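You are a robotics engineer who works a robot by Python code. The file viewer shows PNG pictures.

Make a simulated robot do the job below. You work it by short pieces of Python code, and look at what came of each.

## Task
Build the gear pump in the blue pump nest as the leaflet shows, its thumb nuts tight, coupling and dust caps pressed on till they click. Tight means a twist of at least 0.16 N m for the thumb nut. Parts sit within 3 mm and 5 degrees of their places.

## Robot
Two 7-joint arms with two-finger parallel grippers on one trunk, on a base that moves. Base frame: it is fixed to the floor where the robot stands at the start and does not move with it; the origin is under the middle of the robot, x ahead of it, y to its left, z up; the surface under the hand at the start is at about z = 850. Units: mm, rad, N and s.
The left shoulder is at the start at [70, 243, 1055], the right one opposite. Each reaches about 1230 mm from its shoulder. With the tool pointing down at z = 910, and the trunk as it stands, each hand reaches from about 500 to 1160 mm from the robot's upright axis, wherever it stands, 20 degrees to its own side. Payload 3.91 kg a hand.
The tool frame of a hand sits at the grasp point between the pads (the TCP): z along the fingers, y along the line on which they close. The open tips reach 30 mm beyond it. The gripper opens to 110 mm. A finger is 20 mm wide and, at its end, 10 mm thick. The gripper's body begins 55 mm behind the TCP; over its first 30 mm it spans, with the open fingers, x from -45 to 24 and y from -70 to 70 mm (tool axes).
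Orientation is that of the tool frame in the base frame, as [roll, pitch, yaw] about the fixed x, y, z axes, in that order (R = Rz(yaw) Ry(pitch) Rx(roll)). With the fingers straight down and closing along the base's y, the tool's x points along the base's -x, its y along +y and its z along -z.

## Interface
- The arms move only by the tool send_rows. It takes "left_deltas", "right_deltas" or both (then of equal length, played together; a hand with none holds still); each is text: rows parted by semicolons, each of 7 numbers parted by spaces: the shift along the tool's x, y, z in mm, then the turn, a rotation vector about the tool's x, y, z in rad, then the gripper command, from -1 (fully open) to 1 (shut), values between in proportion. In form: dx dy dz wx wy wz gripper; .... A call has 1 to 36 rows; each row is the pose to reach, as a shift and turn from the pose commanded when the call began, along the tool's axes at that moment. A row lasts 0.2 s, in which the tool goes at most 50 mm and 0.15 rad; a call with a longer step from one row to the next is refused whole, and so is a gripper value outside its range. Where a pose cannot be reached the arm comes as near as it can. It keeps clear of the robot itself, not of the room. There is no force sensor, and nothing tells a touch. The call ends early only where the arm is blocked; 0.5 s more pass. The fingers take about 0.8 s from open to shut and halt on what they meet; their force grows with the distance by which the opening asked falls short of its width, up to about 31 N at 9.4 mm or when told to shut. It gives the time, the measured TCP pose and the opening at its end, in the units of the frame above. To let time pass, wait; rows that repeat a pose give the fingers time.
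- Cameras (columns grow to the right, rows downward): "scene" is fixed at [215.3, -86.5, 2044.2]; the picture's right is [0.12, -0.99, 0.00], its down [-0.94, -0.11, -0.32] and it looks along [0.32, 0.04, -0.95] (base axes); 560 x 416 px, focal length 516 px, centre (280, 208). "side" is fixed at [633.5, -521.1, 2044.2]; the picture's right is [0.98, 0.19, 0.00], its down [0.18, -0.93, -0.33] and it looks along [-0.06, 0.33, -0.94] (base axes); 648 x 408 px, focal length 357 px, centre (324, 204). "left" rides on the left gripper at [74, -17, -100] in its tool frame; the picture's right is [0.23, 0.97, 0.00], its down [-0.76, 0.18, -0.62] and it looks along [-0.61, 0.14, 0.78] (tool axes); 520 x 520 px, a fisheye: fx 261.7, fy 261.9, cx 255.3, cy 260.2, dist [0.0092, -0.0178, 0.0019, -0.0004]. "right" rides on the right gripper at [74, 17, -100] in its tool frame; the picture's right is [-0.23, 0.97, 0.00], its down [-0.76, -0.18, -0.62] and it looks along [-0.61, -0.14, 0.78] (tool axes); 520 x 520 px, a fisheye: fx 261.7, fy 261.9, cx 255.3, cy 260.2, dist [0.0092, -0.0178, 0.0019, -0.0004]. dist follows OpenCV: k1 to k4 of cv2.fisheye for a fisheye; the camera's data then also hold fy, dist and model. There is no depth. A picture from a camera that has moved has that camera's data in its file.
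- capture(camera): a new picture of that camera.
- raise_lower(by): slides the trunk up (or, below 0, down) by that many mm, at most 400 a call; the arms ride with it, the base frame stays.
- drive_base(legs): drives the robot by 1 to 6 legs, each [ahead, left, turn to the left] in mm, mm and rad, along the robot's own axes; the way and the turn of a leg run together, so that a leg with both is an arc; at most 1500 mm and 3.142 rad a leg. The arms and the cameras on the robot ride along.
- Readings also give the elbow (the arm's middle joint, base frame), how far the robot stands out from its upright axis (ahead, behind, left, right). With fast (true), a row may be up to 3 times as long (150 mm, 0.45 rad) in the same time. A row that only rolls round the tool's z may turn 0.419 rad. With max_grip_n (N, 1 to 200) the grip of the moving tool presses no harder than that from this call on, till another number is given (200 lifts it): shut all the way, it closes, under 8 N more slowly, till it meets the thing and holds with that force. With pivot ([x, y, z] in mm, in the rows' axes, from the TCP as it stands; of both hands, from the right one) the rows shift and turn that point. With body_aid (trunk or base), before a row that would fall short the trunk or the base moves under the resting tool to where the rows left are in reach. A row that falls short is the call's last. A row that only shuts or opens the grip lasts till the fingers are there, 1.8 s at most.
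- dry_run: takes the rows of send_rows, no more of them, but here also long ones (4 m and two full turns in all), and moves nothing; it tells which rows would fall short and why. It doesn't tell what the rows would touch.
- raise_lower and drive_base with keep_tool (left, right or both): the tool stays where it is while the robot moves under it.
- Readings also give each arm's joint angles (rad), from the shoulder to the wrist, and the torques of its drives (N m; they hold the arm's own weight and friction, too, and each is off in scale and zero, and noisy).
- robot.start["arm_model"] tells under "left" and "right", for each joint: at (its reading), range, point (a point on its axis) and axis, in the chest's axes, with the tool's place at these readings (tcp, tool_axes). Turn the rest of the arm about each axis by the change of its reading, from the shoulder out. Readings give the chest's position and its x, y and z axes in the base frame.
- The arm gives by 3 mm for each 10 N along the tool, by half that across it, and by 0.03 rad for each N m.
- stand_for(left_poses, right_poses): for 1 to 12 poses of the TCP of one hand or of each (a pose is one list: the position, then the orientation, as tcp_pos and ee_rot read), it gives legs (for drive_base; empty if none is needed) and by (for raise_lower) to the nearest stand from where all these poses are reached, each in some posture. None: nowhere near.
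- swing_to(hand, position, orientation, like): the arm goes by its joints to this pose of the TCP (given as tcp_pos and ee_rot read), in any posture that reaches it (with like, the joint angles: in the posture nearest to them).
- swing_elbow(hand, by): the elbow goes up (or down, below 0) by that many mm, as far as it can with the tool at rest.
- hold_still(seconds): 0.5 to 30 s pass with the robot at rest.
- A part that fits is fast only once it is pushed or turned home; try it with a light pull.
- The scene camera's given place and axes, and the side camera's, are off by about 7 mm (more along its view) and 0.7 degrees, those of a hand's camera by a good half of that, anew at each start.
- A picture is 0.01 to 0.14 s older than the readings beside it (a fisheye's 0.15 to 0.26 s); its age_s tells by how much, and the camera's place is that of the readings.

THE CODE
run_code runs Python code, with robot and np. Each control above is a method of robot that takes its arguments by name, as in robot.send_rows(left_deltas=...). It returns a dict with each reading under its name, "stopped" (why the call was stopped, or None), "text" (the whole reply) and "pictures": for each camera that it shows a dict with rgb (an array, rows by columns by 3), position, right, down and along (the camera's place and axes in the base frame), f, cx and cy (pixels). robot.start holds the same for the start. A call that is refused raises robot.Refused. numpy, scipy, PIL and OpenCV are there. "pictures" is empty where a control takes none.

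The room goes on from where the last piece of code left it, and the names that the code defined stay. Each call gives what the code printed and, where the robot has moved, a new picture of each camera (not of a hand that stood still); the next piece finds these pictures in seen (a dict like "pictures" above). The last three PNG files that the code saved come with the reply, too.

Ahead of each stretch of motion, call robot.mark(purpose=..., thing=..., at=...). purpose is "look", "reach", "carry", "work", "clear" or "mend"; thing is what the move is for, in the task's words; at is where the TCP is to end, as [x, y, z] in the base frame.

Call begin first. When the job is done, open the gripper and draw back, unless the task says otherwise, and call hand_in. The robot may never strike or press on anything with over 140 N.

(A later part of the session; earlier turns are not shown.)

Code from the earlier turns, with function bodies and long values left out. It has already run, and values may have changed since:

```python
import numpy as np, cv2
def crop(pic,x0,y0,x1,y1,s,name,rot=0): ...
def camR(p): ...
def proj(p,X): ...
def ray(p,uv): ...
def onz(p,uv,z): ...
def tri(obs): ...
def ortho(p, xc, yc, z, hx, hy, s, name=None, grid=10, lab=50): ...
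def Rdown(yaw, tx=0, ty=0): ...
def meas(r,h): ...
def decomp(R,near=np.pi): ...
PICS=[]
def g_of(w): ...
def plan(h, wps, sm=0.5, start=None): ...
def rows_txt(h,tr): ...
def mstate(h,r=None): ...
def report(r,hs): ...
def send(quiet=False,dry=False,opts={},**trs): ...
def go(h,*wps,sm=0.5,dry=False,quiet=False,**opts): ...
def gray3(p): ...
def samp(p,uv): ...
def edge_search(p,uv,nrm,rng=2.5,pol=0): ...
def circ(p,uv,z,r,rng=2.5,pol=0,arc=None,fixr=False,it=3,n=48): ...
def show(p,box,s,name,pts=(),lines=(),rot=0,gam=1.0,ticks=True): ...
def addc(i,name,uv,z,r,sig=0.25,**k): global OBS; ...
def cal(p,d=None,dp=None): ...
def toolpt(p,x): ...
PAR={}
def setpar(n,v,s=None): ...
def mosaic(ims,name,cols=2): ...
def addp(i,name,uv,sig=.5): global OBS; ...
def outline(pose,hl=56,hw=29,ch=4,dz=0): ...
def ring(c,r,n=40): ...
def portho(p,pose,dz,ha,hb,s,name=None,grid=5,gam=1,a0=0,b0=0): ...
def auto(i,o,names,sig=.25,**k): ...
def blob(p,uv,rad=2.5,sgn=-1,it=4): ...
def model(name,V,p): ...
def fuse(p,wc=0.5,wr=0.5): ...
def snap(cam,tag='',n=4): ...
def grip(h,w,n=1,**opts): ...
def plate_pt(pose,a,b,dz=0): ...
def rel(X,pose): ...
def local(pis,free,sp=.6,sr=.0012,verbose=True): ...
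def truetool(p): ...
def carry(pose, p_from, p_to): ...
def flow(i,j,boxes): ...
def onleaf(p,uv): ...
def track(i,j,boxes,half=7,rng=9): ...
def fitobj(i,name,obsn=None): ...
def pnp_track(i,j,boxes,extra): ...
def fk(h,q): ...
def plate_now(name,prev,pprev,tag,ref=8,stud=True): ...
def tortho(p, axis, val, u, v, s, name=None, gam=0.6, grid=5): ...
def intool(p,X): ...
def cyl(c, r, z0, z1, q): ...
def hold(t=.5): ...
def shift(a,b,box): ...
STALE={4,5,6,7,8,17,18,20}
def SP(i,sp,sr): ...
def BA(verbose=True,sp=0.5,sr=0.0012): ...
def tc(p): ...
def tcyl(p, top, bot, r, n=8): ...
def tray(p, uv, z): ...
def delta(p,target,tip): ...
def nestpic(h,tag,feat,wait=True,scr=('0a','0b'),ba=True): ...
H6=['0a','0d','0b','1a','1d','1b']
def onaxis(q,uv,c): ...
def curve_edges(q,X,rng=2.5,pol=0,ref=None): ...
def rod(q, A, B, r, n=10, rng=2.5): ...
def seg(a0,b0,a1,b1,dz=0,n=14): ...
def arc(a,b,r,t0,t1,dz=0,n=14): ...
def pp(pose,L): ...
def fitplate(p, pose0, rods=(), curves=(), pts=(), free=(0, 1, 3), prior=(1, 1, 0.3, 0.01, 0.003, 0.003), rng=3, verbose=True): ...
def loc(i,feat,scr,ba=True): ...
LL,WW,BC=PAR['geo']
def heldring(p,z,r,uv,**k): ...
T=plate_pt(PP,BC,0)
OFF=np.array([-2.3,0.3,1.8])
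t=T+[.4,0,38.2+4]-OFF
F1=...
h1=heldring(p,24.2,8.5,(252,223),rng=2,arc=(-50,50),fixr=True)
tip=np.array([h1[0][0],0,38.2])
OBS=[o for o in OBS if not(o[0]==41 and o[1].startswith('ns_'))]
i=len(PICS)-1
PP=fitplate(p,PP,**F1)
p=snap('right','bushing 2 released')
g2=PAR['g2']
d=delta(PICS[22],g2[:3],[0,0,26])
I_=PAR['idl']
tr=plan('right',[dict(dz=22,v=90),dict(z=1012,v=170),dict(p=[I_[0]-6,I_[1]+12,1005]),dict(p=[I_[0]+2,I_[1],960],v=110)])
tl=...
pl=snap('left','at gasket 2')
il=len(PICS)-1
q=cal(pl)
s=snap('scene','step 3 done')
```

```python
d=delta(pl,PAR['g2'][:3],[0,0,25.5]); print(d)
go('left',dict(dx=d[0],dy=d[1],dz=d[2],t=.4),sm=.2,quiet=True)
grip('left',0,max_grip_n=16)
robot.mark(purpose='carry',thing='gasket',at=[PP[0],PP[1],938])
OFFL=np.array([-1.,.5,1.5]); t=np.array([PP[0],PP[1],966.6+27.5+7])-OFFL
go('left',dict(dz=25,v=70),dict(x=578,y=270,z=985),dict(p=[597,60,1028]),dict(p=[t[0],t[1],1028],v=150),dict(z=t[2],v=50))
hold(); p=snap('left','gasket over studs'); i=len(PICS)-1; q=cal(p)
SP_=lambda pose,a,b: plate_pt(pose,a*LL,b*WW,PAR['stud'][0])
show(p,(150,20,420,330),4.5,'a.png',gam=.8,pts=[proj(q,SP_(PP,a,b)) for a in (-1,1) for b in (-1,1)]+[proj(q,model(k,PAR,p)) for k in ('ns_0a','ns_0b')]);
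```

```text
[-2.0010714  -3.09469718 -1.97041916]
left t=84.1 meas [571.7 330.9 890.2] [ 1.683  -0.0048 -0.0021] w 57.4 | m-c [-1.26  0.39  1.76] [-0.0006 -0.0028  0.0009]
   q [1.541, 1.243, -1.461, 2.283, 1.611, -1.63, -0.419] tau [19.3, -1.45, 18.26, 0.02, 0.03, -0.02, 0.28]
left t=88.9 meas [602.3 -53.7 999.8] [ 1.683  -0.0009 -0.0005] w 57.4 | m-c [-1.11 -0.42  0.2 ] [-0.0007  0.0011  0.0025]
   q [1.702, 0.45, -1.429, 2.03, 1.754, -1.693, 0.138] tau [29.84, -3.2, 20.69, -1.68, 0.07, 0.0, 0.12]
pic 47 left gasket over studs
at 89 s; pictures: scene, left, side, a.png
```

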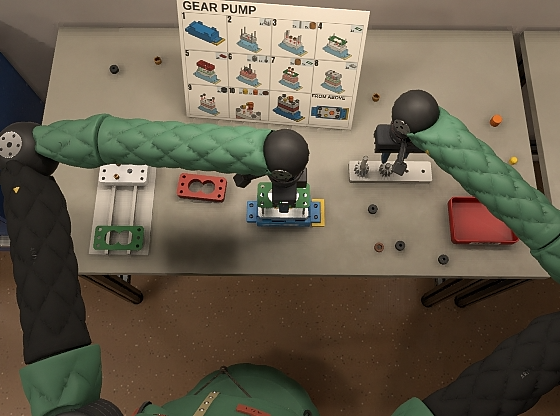

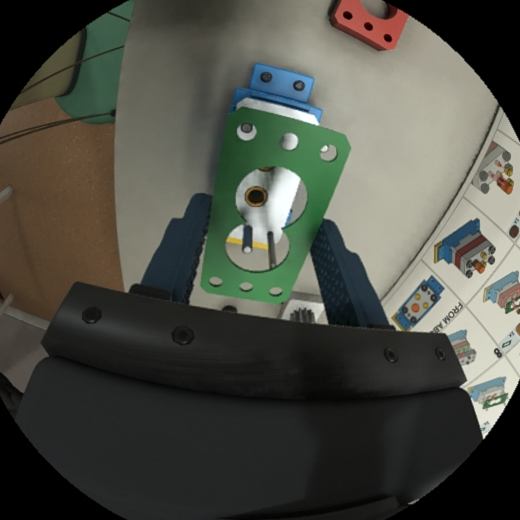

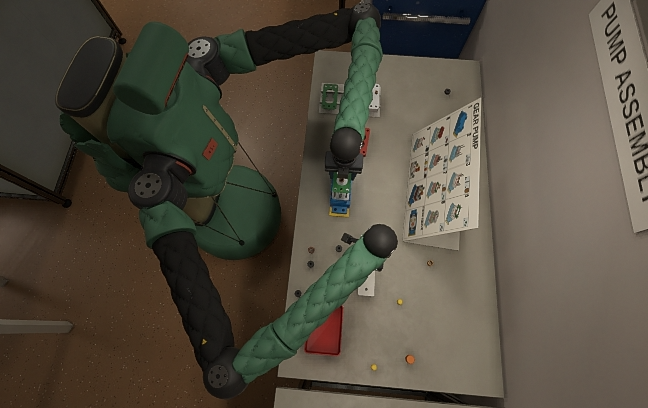

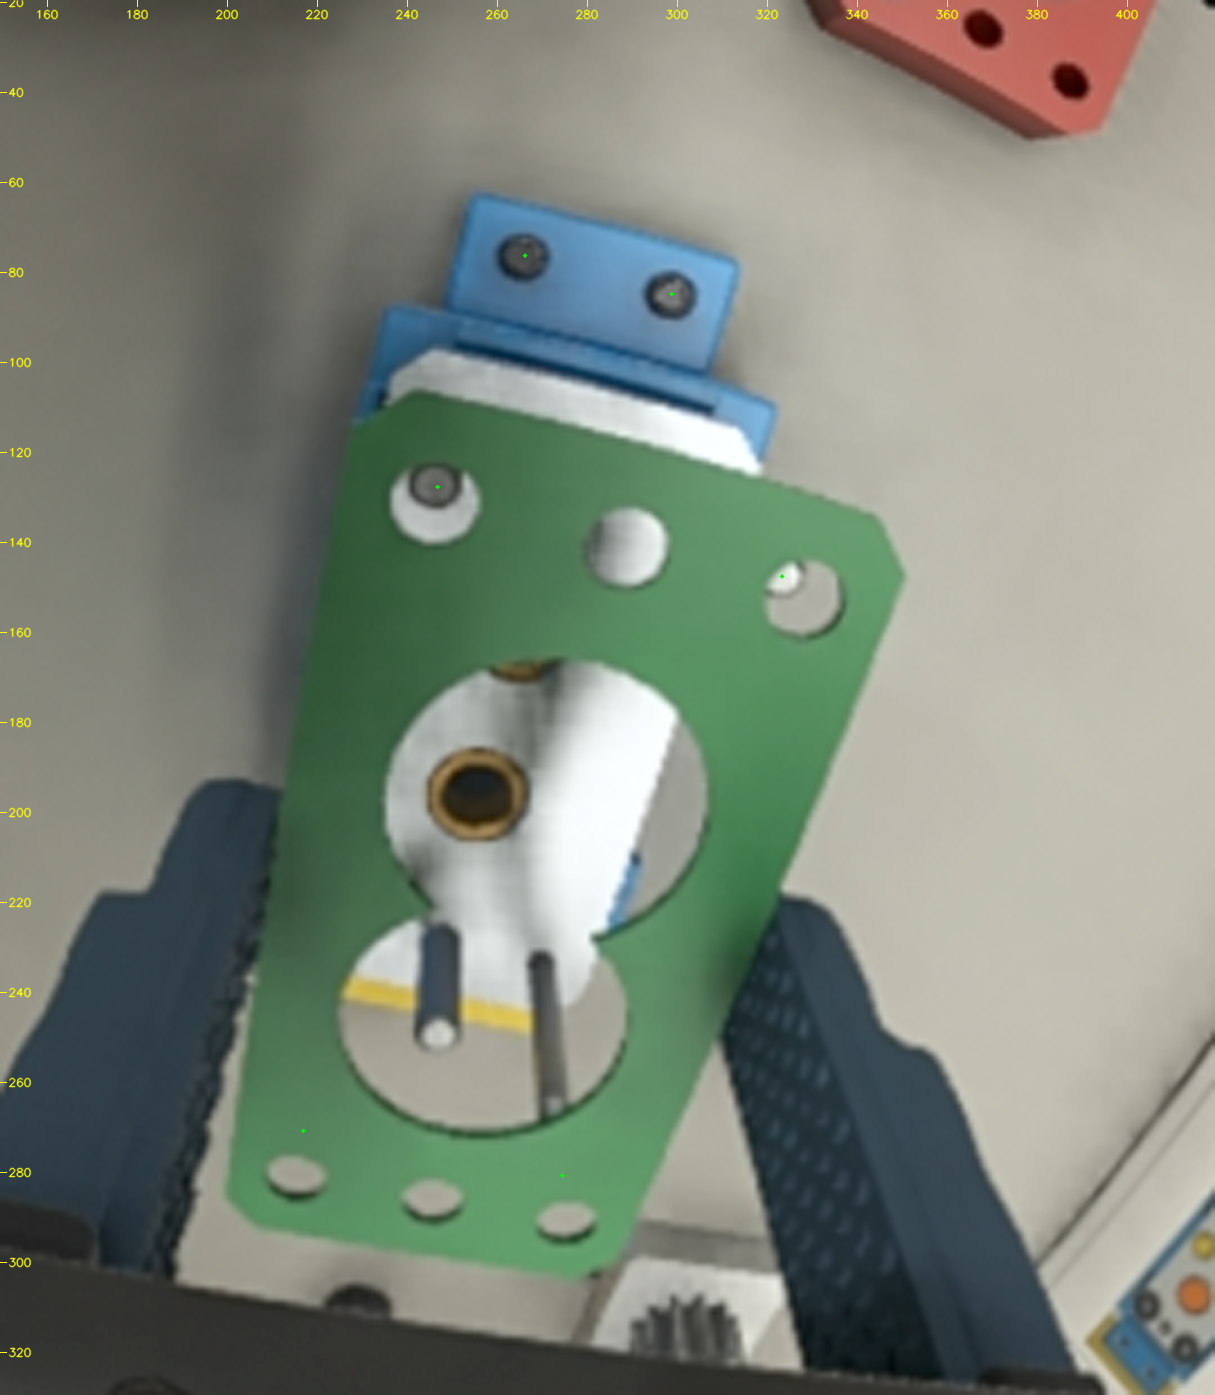

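```python
def holepts(p,pose,ab,r=4.1,rng=3,**k):
    q=cal(p); out=[]
    for a,b in ab:
        X=plate_pt(pose,a,b); c=circ(q,X,X[2],r,rng=rng,**k); out.append(((a,b,0),c['uv'],.2))
    return out
NEAR=[(-LL,-WW),(-LL,0),(-LL,WW)]
def fitheld(p,pose,big=17.9,rng=3,extra=()):
    pose=np.array(pose,float)
    cv=[(seg(-50,-29,-12,-29),0,(0,0,0)),(seg(-50,29,-14,29),0,(0,0,0)),(seg(35,29,50,29,n=6),0,(0,0,0)),(seg(57,-22,57,22),0,(0,0,0))]+list(extra)
    if big: cv+=[(arc(-BC,0,big,100,260),0,(-BC,0,0)),(arc(BC,0,big,100,120,n=4),0,(BC,0,0))]
    for it in range(2):
        pose=fitplate(p,pose,curves=cv,pts=holepts(p,pose,NEAR,rng=rng if it==0 else 1.5),free=range(6),prior=(3,3,3,.03,.05,.03),rng=rng if it==0 else 1.5,verbose=it==1)
    return pose
def heldpose(p,off):
    t,R=truetool(p); d=decomp(R,p['state'][3]); return np.r_[t+R@np.array(off,float),d[0]-np.pi/2,d[1],d[2]]
loc(i,{'h':['1a','1d','1b']},('0a','0b'))
G=fitheld(p,heldpose(p,[0,0,25.7])); print('in tool',intool(p,G))
q=cal(p); SH=PAR['stud'][0]
c0=circ(q,SP_(PP,-1,-1),PP[2]+SH,2.1,rng=2,pol=-1); c1=circ(q,SP_(PP,-1,1),PP[2]+SH,2.1,rng=2,pol=-1,arc=(-170,60)); print(c0['uv'],c0['r'],c1['uv'],c1['r'])
PP=fitplate(p,PP,rods=[(LL,WW,2,30,2.5)],curves=[(seg(-57,-22,-57,22),0,(0,0,0)),(seg(-5,29,40,29),0,(0,0,0))],pts=[((-LL,-WW,SH),c0['uv'],.2),((-LL,WW,SH),c1['uv'],.3)])
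def cmp(G,PP,th,z0):
    for a,b in ((-1,-1),(-1,1),(1,-1),(1,1)): print((a,b),np.round(rel(plate_pt(G,a*LL,b*WW,-th),PP)-[a*LL,b*WW,z0],2),end=' ')
    print(); print('centre off',np.round(plate_pt(G,0,0,-th)-PP[:3]-[0,0,z0],2),'yaw',round(G[3]-PP[3],4),'tilt',np.round(G[4:],4))
cmp(G,PP,1.5,SH)
show(p,(180,80,380,320),6,'a.png',gam=.8,lines=[proj(q,outline(G,57,29,5)),(proj(q,outline(PP,57,29,5)),1)]+[proj(q,ring(plate_pt(G,a*LL,b*WW),4.1)) for a in (-1,1) for b in (-1,0,1)]+[(proj(q,ring(plate_pt(PP,LL,0,28.2),3)),1)]);
```

```text
cost 198.1 n 682
n [603.385 -53.139 881.984   0.109] +- [0.253 0.17  0.696 0.001]
left [-5.0825 -3.3395  5.7016 -0.0026  0.      0.0025] +- [0.2998 0.2704 0.4822 0.0015 0.0014 0.0011]
right [-2.0662  1.6697 -2.4665 -0.0032  0.0049  0.0056] +- [0.3005 0.2158 0.4764 0.0011 0.0013 0.0008]
 pic 29 rms 0.31 [-0.0686 -0.2734  0.6547  0.0001  0.0013  0.0007] [('p_t0b', [0.3, 1.3])]
 pic 42 rms 0.05 [ 0.7072 -0.4419  0.0151 -0.0002 -0.0003 -0.0008] []
 pic 44 rms 0.07 [ 0.6229 -0.4018  0.3629  0.     -0.0001 -0.0003] []
 pic 47 rms 0.07 [ 0.0496  0.2962 -0.3045 -0.      0.     -0.    ] []
true-cmd [-0.94  0.2   1.15] [-0.002   0.0007  0.0022]
pose [602.396 -52.249 976.688   0.108  -0.      0.002] +- [0.083 0.098 0.234 0.002 0.003 0.008] [('c0', 14, 0.09), ('c1', 14, -0.18), ('c2', 6, 0.01), ('c3', 14, 0.01), ('c4', 14, 0.29), ('c5', 4, 0.45), [-0.01, -0.01], [-0.13, 0.18], [0.47, 0.23]]
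in tool [ 0.872341   -0.00167851 24.06315536]
[246.06312837 127.23652299] 1.898112592268226 [323.67616849 147.74563838] 1.724943810694743
pose [602.087 -52.323 907.423   0.104] +- [0.112 0.079 0.002] [('rod+45+19', 10, 0.1), ('c0', 14, -0.13), ('c1', 14, -0.31), [0.39, 0.04], [-0.54, -0.29]]
(-1, -1) [0.03 0.14 8.58] (-1, 1) [-0.12  0.14  8.49] (1, -1) [0.03 0.49 8.59] (1, 1) [-0.12  0.49  8.5 ] 
centre off [0.31 0.07 8.54] yaw 0.0038 tilt [-0.0004  0.0022]
at 89 s; pictures: a.png
```

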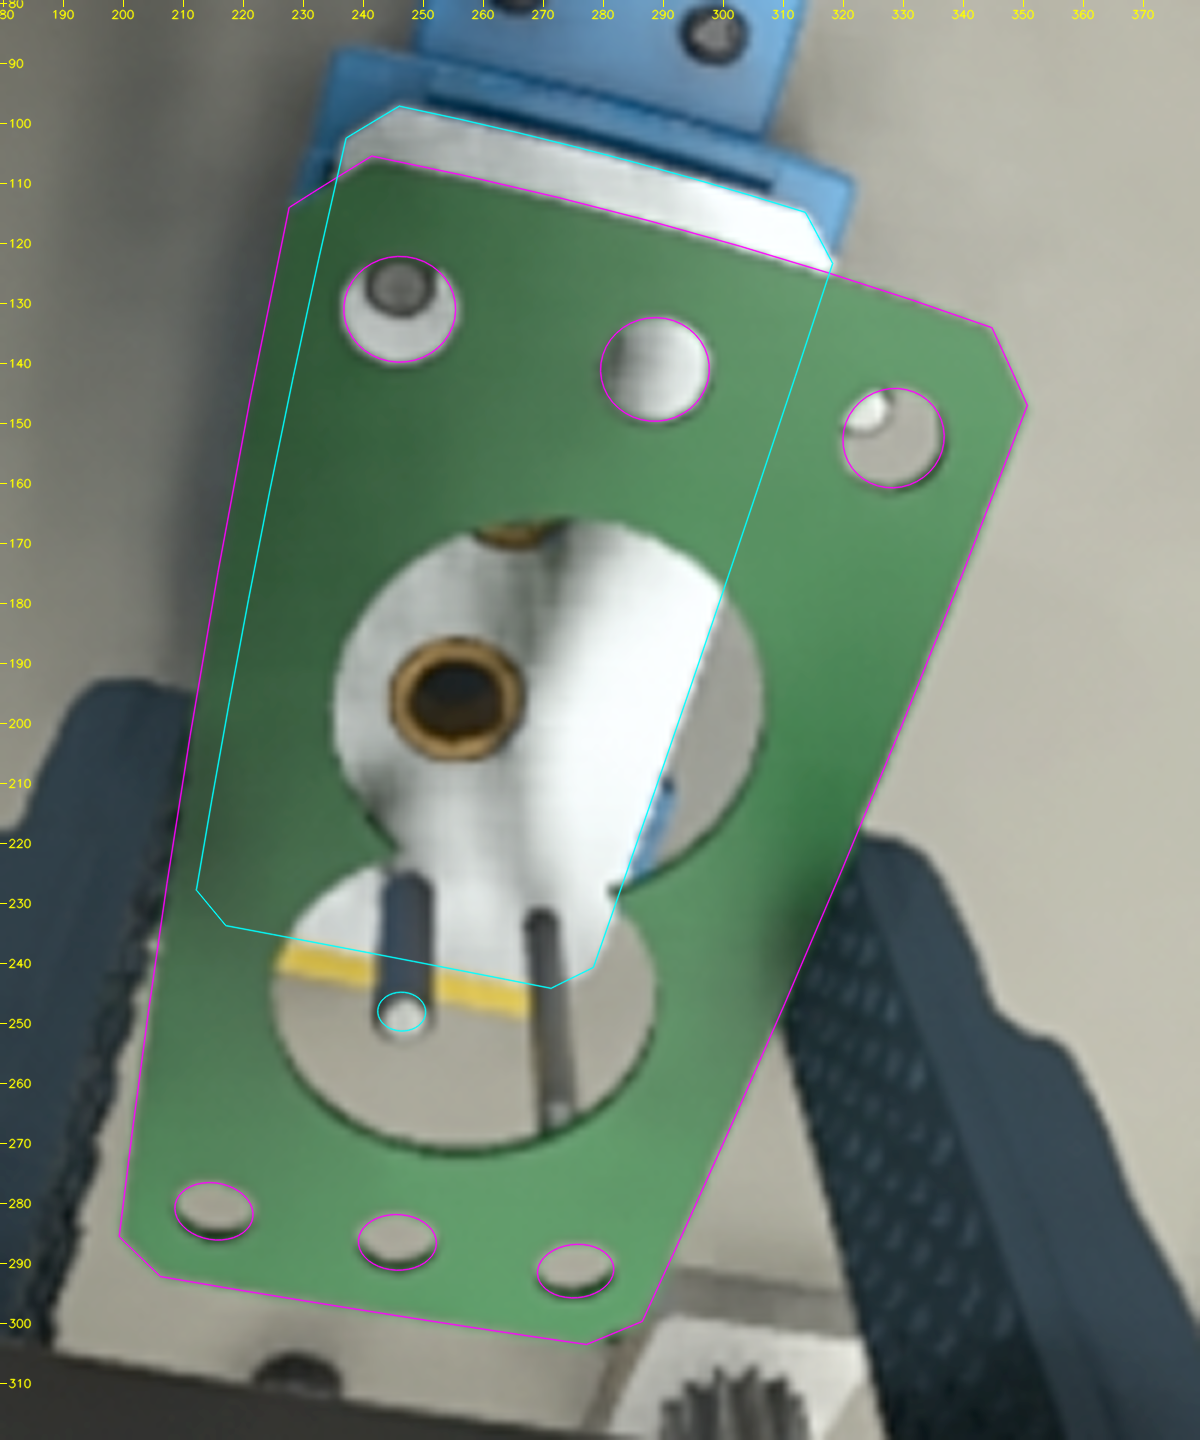

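```python
pG=p
def follow(G,p0,p1):
    g=carry(G,p0,p1); return g
go('left',dict(dx=-.3,dy=-.05,dyaw=-.003,dz=-5,v=20),dict(dz=-8,v=15),dict(dz=-23,v=30),sm=.3)
hold(); p=snap('left','gasket above dowels'); i=len(PICS)-1; loc(i,{},('0a','0b'),ba=False); q=cal(p)
G=fitheld(p,carry(G,pG,p)); print('in tool',intool(p,G)); pG=p
show(p,(180,50,400,320),5,'a.png',gam=.8,lines=[proj(q,outline(G,57,29,5)),(proj(q,outline(PP,57,29,5)),1)]+[(proj(q,ring(plate_pt(PP,a*LL,0,28.2),3)),1) for a in (-1,1)]+[(proj(q,ring(SP_(PP,a,b),2)),1) for a in (-1,1) for b in (-1,1)]);
cmp(G,PP,1.5,28.2)
```

```text
left t=91.7 meas [602.2 -53.7 965.8] [ 1.683   0.     -0.0004] w 57.4 | m-c [-0.91 -0.37  2.2 ] [0.0023 0.002  0.0026]
   q [1.67, 0.452, -1.466, 2.044, 1.709, -1.662, 0.143] tau [30.2, -2.75, 20.95, -1.62, 0.09, 0.11, 0.17]
pic 48 left gasket above dowels
true-cmd [-1.19 -1.22  1.65] [0.0011 0.0017 0.0032]
pose [601.919 -53.936 940.966   0.108   0.001   0.004] +- [0.099 0.113 0.243 0.002 0.003 0.01 ] [('c0', 14, 0.26), ('c1', 14, -0.08), ('c2', 6, 0.08), ('c3', 14, -0.01), ('c4', 14, 0.06), ('c5', 4, 0.28), [0.06, -2.29], [-0.93, 0.11], [0.16, 0.48]]
in tool [ 0.61588208  0.07425216 24.28300257]
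(-1, -1) [ 1.66 -0.53  4.  ] (-1, 1) [ 1.51 -0.53  3.85] (1, -1) [ 1.66 -0.16  3.83] (1, 1) [ 1.51 -0.16  3.69] 
centre off [-0.17 -1.61  3.84] yaw 0.004 tilt [0.0014 0.0039]
at 92 s; pictures: scene, left, side, a.png
```

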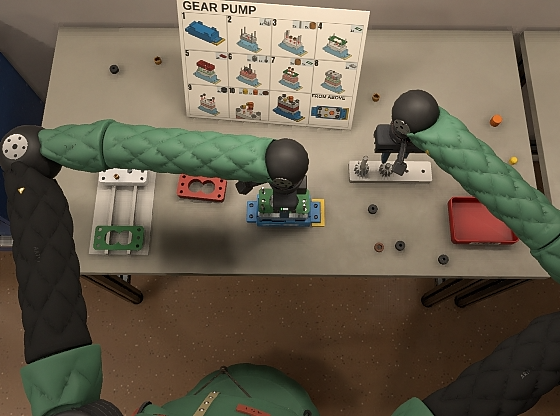

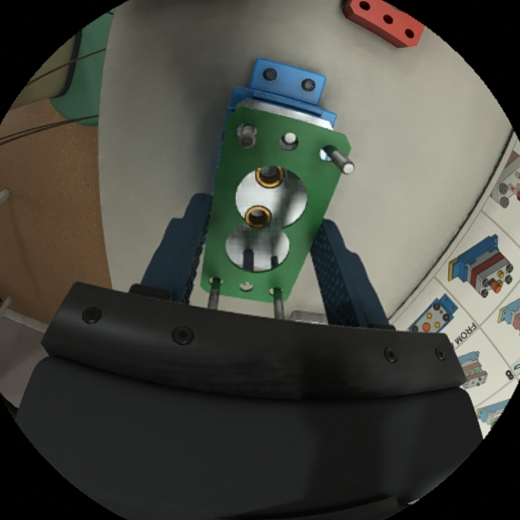

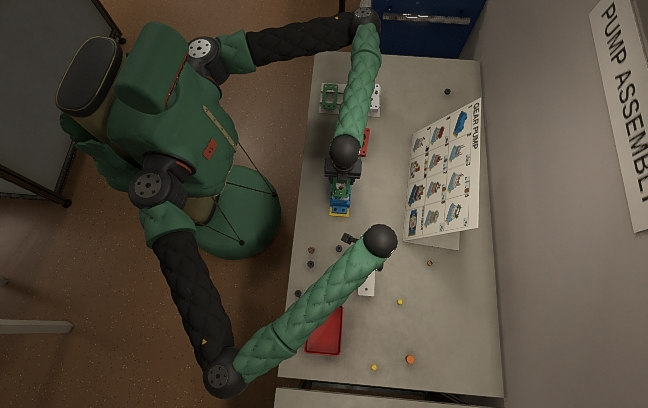

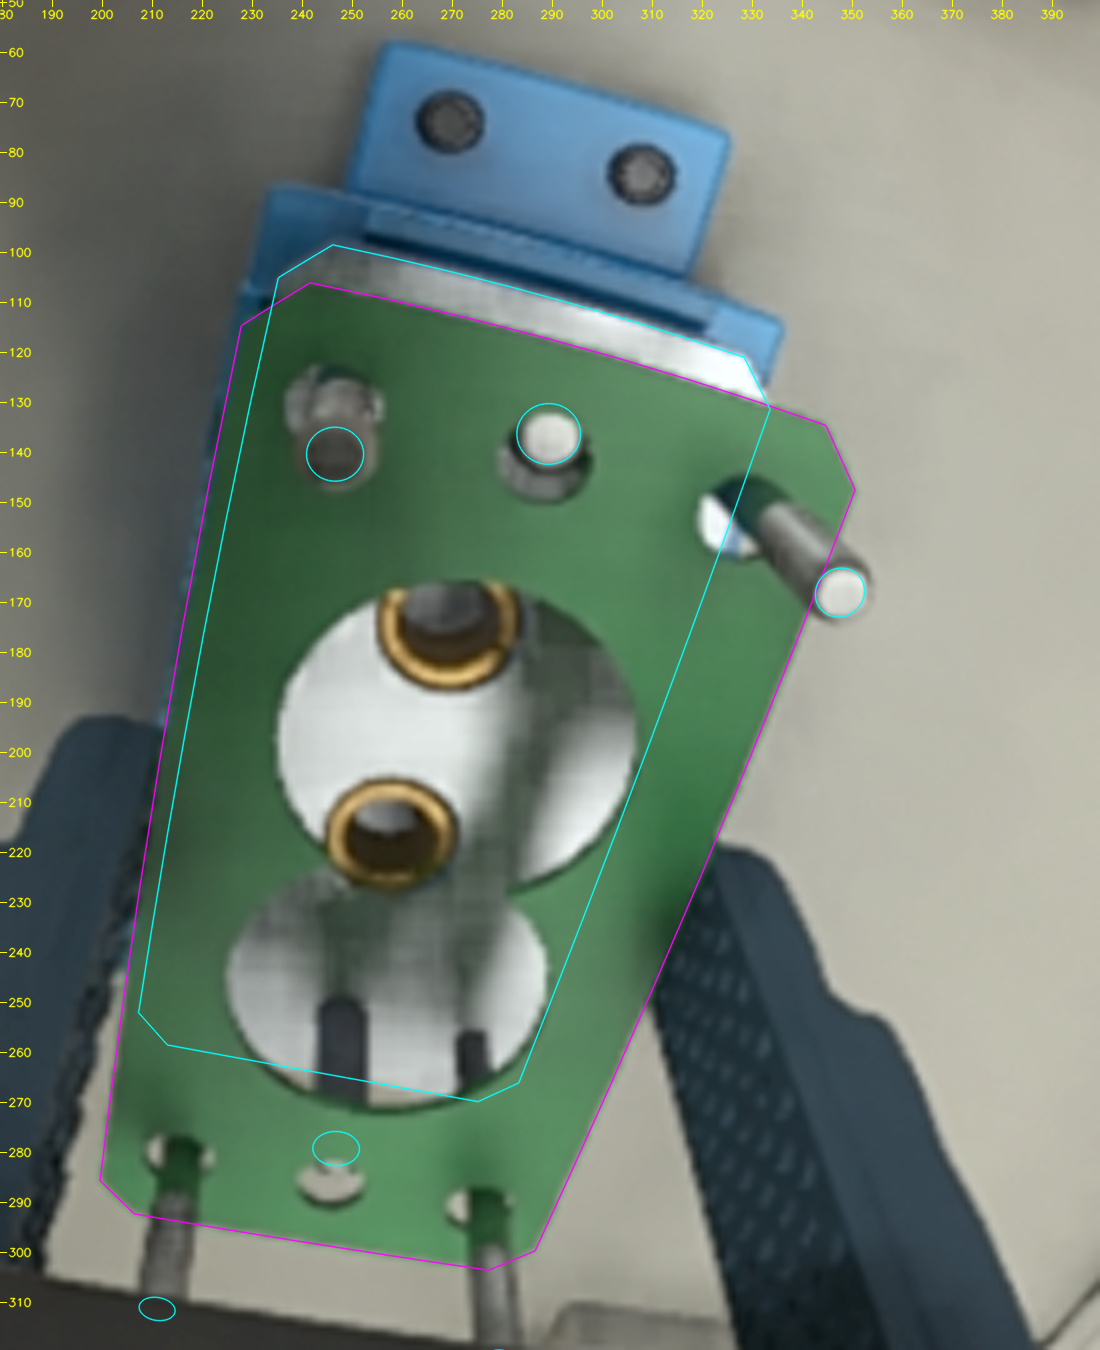

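```python
print('in-hand shift',shift(PICS[47],p,(335,130,356,158)),shift(PICS[47],p,(196,268,208,296)))
go('left',dict(dx=.15,dy=1.2,dyaw=-.002,dz=-1.5,t=.4),dict(dz=-8,v=14),dict(dz=-16,v=25),sm=.2)
hold(); p=snap('left','gasket down'); i=len(PICS)-1; loc(i,{},('0a','0b'),ba=False); q=cal(p)
G=heldpose(p,[.87,0,24.06]); G[3]-=.002; cmp(G,PP,1.5,0)
show(p,(180,50,400,320),5,'a.png',gam=.8,lines=[proj(q,outline(G,57,29,5)),(proj(q,outline(PP,57,29,5)),1)]+[(proj(q,ring(plate_pt(PP,a*LL,0,28.2),3)),1) for a in (-1,1)]+[(proj(q,ring(SP_(PP,a,b),2)),1) for a in (-1,1) for b in (-1,1)]);
```

```text
in-hand shift [ 0.09 -0.14] [ 0.06 -0.24]
left t=94.5 meas [602.2 -52.  940.1] [ 1.683  -0.0009 -0.0005] w 57.4 | m-c [-1.06  0.13  2.  ] [0.0043 0.0011 0.0025]
   q [1.641, 0.459, -1.485, 2.056, 1.67, -1.642, 0.145] tau [29.89, -2.84, 19.61, -0.78, -0.02, -0.27, 0.24]
pic 49 left gasket down
true-cmd [-1.63 -0.25  1.75] [0.0035 0.001  0.0026]
(-1, -1) [-0.74 -0.68  6.81] (-1, 1) [-0.93 -0.68  6.82] (1, -1) [-0.74 -0.22  6.91] (1, 1) [-0.93 -0.22  6.92] 
centre off [-0.54  0.78  6.86] yaw 0.0049 tilt [-0.001  -0.0004]
at 95 s; pictures: scene, left, side, a.png
```

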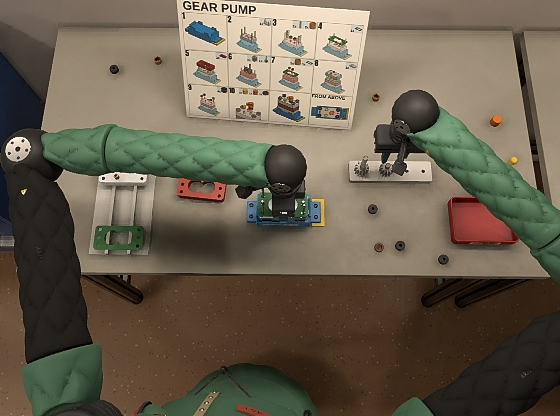

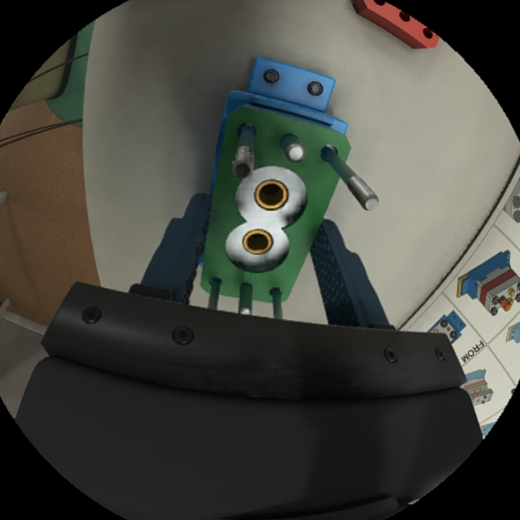

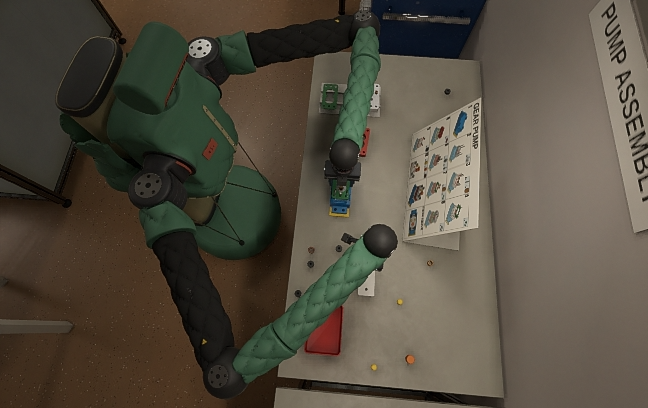

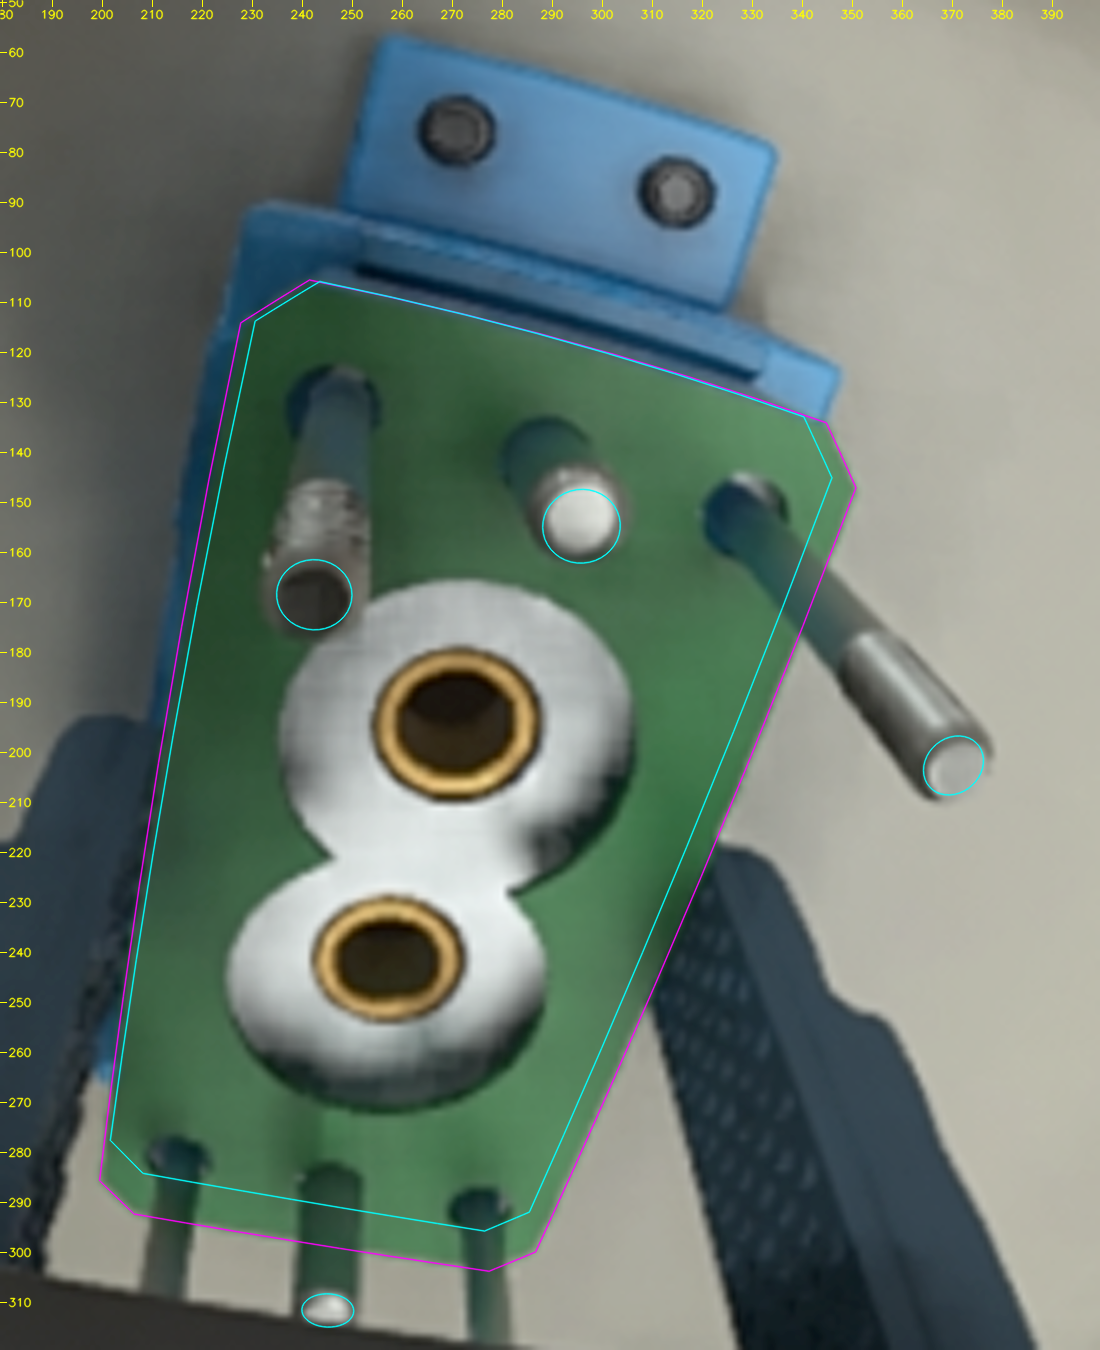

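```python
go('left',dict(dx=.3,dy=-.5,dz=-1.2,t=.2),sm=0,quiet=True)
robot.mark(purpose='clear',thing='gasket',at=[602,-52,965])
grip('left',76,max_grip_n=200)
p=snap('left','gasket released'); i=len(PICS)-1; STALE.add(i); loc(i,{},('0a','0b'),ba=False); q=cal(p)
Gs=np.r_[PP[:2],PP[2]+1.5,PP[3],0,0]
Gs=fitplate(p,Gs,curves=[(seg(-50,-29,50,-29),0,(0,0,0)),(seg(-50,29,0,29),0,(0,0,0)),(seg(57,-12,57,12),0,(0,0,0)),(arc(-BC,0,17.9,100,220),0,(-BC,0,0)),(arc(BC,0,17.9,-110,110),0,(BC,0,0))],free=range(6),prior=(1,1,3,.02,.05,.03)); cmp(Gs,PP,1.5,0)
show(p,(180,50,400,320),5,'a.png',gam=.8,lines=[proj(q,outline(Gs,57,29,5))]);
```

```text
left t=96.0 meas [601.9 -51.8 937.4] [ 1.683   0.     -0.0004] w 75.9 | m-c [-1.66  0.83  0.5 ] [0.0043 0.002  0.0026]
   q [1.639, 0.459, -1.487, 2.056, 1.669, -1.642, 0.145] tau [29.79, -3.46, 20.11, -0.58, -0.03, -0.11, 0.29]
pic 50 left gasket released
true-cmd [-1.96  0.07  1.02] [0.0035 0.0033 0.0037]
pose [602.259 -52.491 909.508   0.109   0.004  -0.002] +- [0.102 0.184 0.39  0.004 0.005 0.015] [('c0', 14, 0.01), ('c1', 12, -0.11), ('c2', 10, -0.42), ('c3', 14, 0.19), ('c4', 14, 1.0)]
(-1, -1) [ 0.27 -0.05  0.68] (-1, 1) [ 0.09 -0.05  0.79] (1, -1) [0.27 0.37 0.38] (1, 1) [0.09 0.37 0.49] 
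centre off [ 0.18 -0.16  0.58] yaw 0.0045 tilt [ 0.0036 -0.0024]
at 96 s; pictures: scene, left, side, a.png
```

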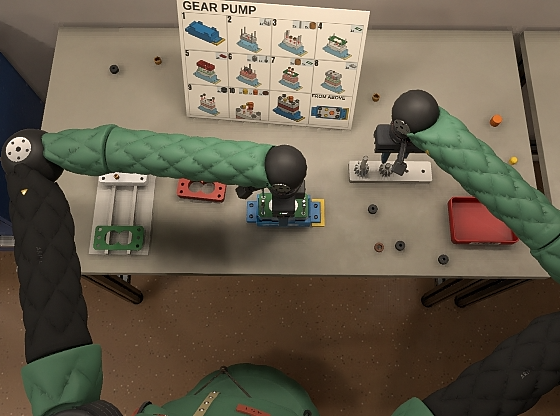

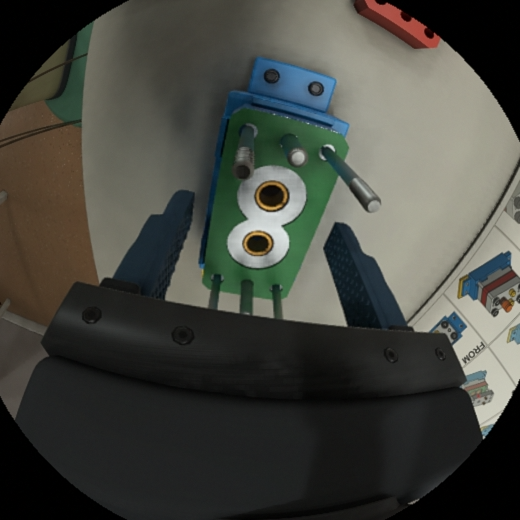

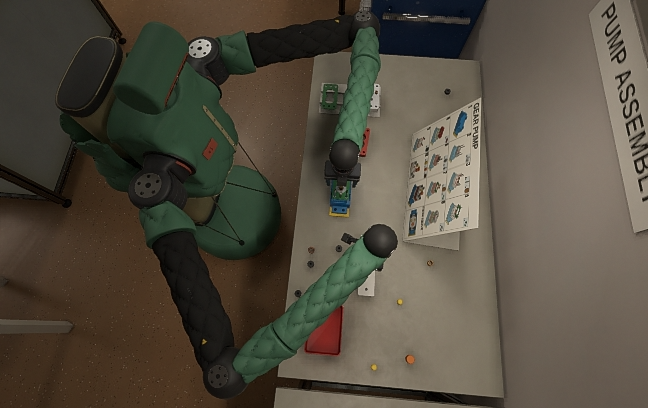

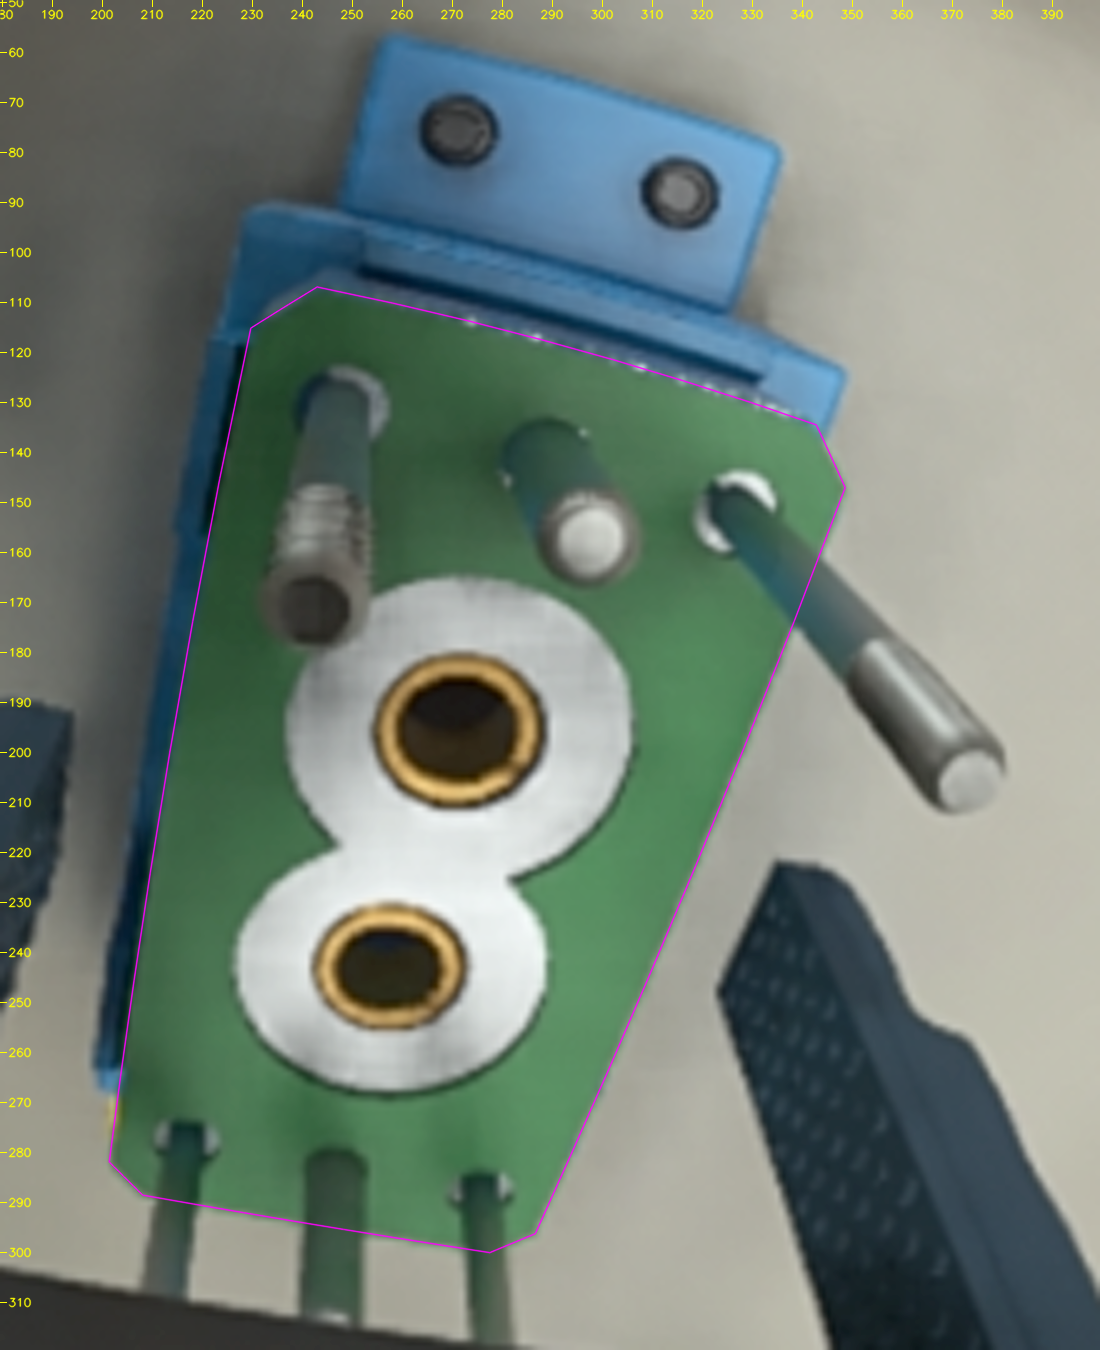

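```python
Hh=PAR['h'].copy()
robot.mark(purpose='reach',thing='gear housing',at=[Hh[0],Hh[1],887])
OFFL=np.array([-1.5,-.5,1.5]); t=Hh[:3]+[0,0,17.5]-OFFL
go('left',dict(dz=30,v=110),dict(x=600,y=20,z=1002),dict(p=[t[0],t[1],950],yaw=np.pi/2+Hh[3]-.002,tx=-.002,ty=-.003),dict(z=t[2],v=90))
hold(); p=snap('left','at housing'); i=len(PICS)-1
loc(i,{'h':H6},(),ba=False); BA(['h']); print(intool(p,PAR['h']),PAR['h'][3]-(decomp(truetool(p)[1],1.6)[0]-np.pi/2)); q=cal(p)
show(p,(150,70,400,330),5,'a.png',gam=.8,lines=[proj(q,outline(PAR['h'],57,29,5))]);
```

```text
left t=98.9 meas [638.2 151.  886.8] [1.573  0.002  0.0016] w 75.9 | m-c [-3.66  0.39  1.44] [0.0032 0.004  0.0046]
   q [1.546, 0.84, -1.489, 2.136, 1.583, -1.632, -0.274] tau [26.67, -1.62, 19.79, 1.21, -0.05, 0.07, 0.35]
pic 51 left at housing
true-cmd [-2.66 -0.13  1.05] [0.0027 0.0038 0.0041]
cost 204.1 n 706
h [640.148 150.071 869.541   0.001] +- [0.228 0.193 0.485 0.001]
left [-4.9863 -3.2867  5.6921 -0.0023 -0.0002  0.0028] +- [0.278  0.261  0.471  0.0014 0.0013 0.001 ]
right [-1.9618  1.6849 -2.6087 -0.0032  0.0051  0.0056] +- [0.2903 0.2142 0.4678 0.0011 0.0013 0.0008]
 pic 29 rms 0.30 [-0.0884 -0.278   0.6504  0.0001  0.0013  0.0008] [('p_t0b', [0.3, 1.3])]
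 pic 49 rms 0.07 [ 0.0377  0.3174 -0.0822  0.0001 -0.     -0.    ] []
 pic 50 rms 0.04 [ 0.2592  0.7759 -0.2606  0.0001 -0.      0.    ] []
 pic 51 rms 0.04 [ 0.4273  0.4008 -0.0887  0.0001 -0.     -0.0001] []
[-0.31216772  1.18042962 16.99623366] -0.0007617731882661984
at 99 s; pictures: scene, left, side, a.png
```

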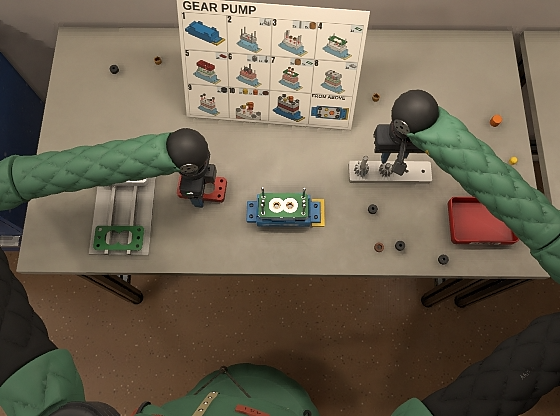

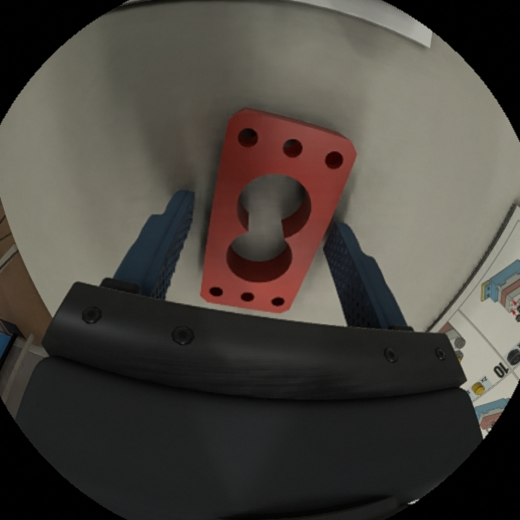

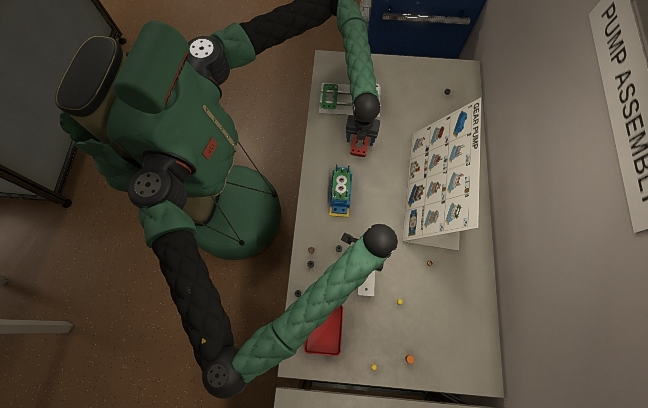

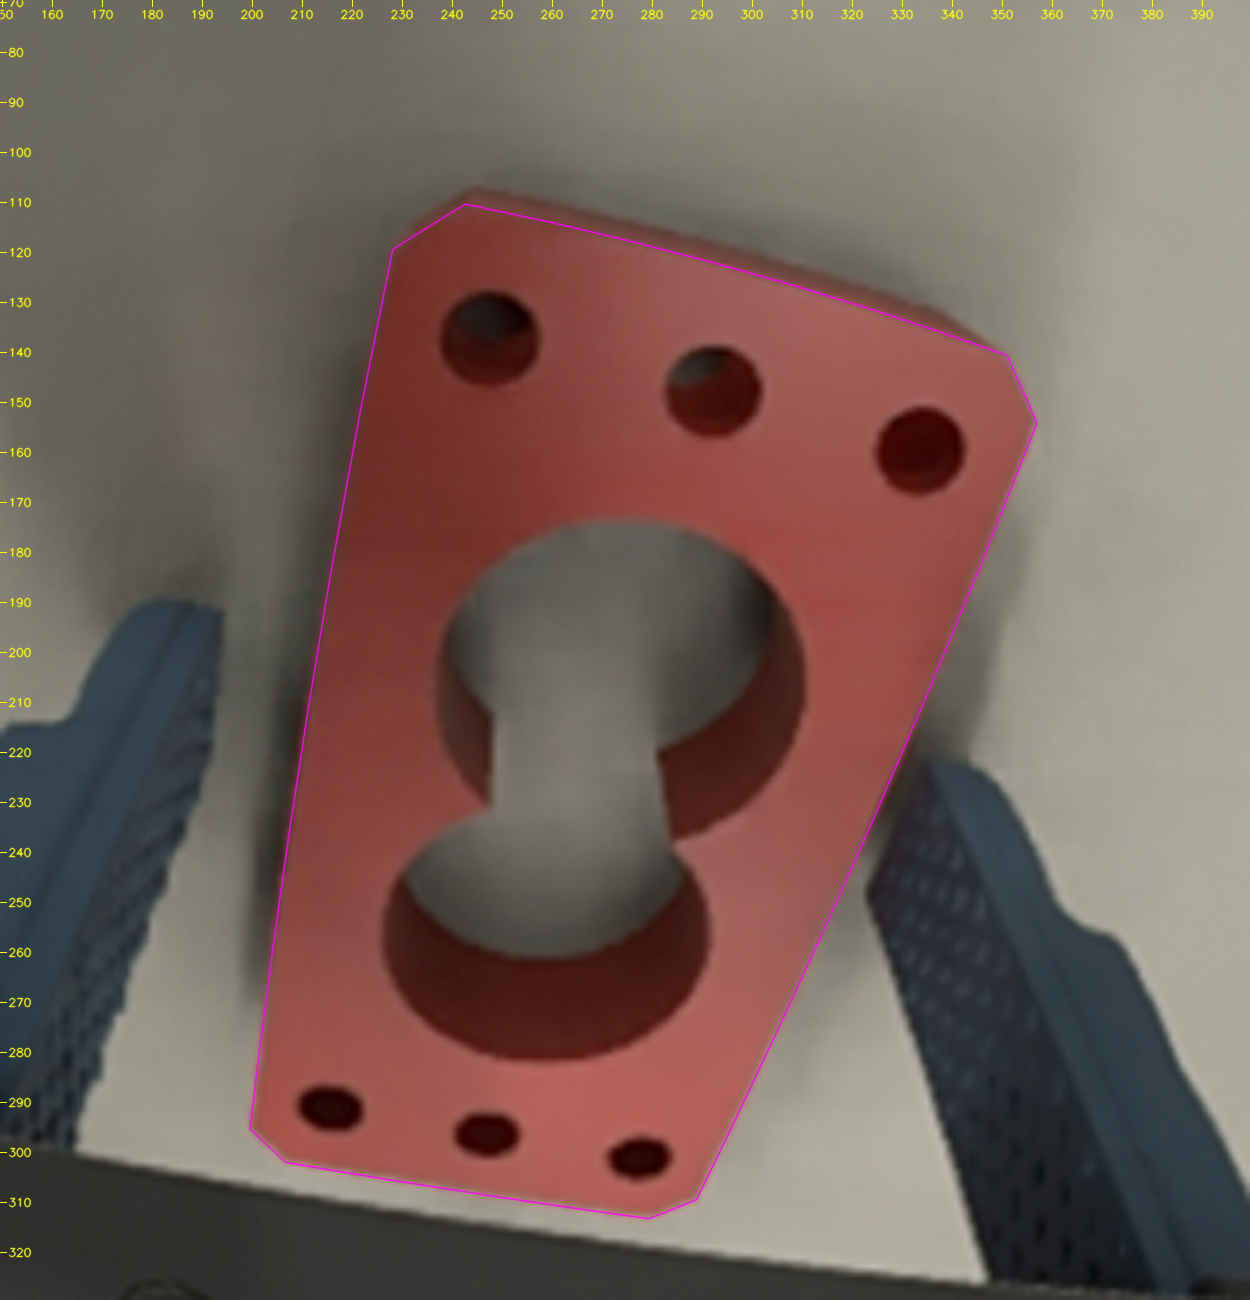

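```python
q=cal(p); c=circ(q,plate_pt(PAR['h'],BC,0),PAR['h'][2],17.7,arc=(-150,-30)); print('bore r',c['r'])
c=circ(q,plate_pt(PAR['h'],BC,0),PAR['h'][2]-20,17.7,arc=(-130,-50),fixr=True,rng=4); print('bottom at -20:',rel(c['c'],PAR['h']))
grip('left',0)
robot.mark(purpose='carry',thing='gear housing',at=[PP[0],PP[1],946])
OFFL=np.array([-1.2,-.3,1.5]); t=np.array([PP[0],PP[1],966.6+37+5])-OFFL
go('left',dict(z=940,v=130),dict(x=622,y=95,z=1036),dict(p=[t[0],t[1],1036],yaw=np.pi/2+.106-.001,v=160),dict(z=t[2],v=45))
hold(); p=snap('left','housing over studs'); i=len(PICS)-1; loc(i,{},('0a','0b'),ba=False); q=cal(p)
G=fitheld(p,heldpose(p,[-.3,0,17]),big=0); print('in tool',intool(p,G))
cmp(G,PP,20,SH)
show(p,(180,50,400,320),5,'a.png',gam=.7,lines=[proj(q,outline(G,57,29,5)),(proj(q,outline(PP,57,29,5)),1)]+[(proj(q,ring(plate_pt(PP,a*LL,0,28.2),3)),1) for a in (-1,1)]+[(proj(q,ring(SP_(PP,a,b),2)),1) for a in (-1,1) for b in (-1,1)]);
```

```text
bore r 17.942314952242533
bottom at -20: [ 15.59532514  -0.00459284 -20.        ]
left t=100.5 meas [638.  150.7 886.9] [ 1.573   0.002  -0.0006] w 57.7 | m-c [-3.86  0.09  1.54] [0.0032 0.004  0.0024]
   q [1.545, 0.84, -1.489, 2.138, 1.581, -1.632, -0.272] tau [26.5, -2.3, 19.27, 1.12, -0.17, -0.11, 0.34]
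left t=104.0 meas [ 599.5  -53.4 1007.4] [1.675  0.0038 0.002 ] w 57.7 | m-c [-3.79 -1.38  0.3 ] [-0.0008  0.0058  0.005 ]
   q [1.73, 0.452, -1.44, 2.026, 1.78, -1.688, 0.129] tau [30.31, -3.33, 21.5, -4.16, 0.03, -0.09, 0.28]
pic 52 left housing over studs
true-cmd [-2.43 -0.81  1.23] [-0.0021  0.0065  0.0034]
pose [600.853 -52.299 991.381   0.103   0.      0.002] +- [0.087 0.075 0.19  0.002 0.003 0.007] [('c0', 14, 0.01), ('c1', 14, 0.02), ('c2', 6, 0.05), ('c3', 14, -0.02), [0.07, -0.02], [0.03, 0.01], [-0.1, 0.01]]
in tool [ 0.45203531  0.05057316 16.95592544]
(-1, -1) [-0.2  -1.17  4.79] (-1, 1) [-0.13 -1.17  4.73] (1, -1) [-0.2  -1.34  4.74] (1, 1) [-0.13 -1.34  4.67] 
centre off [-1.27  0.03  4.73] yaw -0.0019 tilt [0.0004 0.0017]
at 105 s; pictures: scene, left, side, a.png
```

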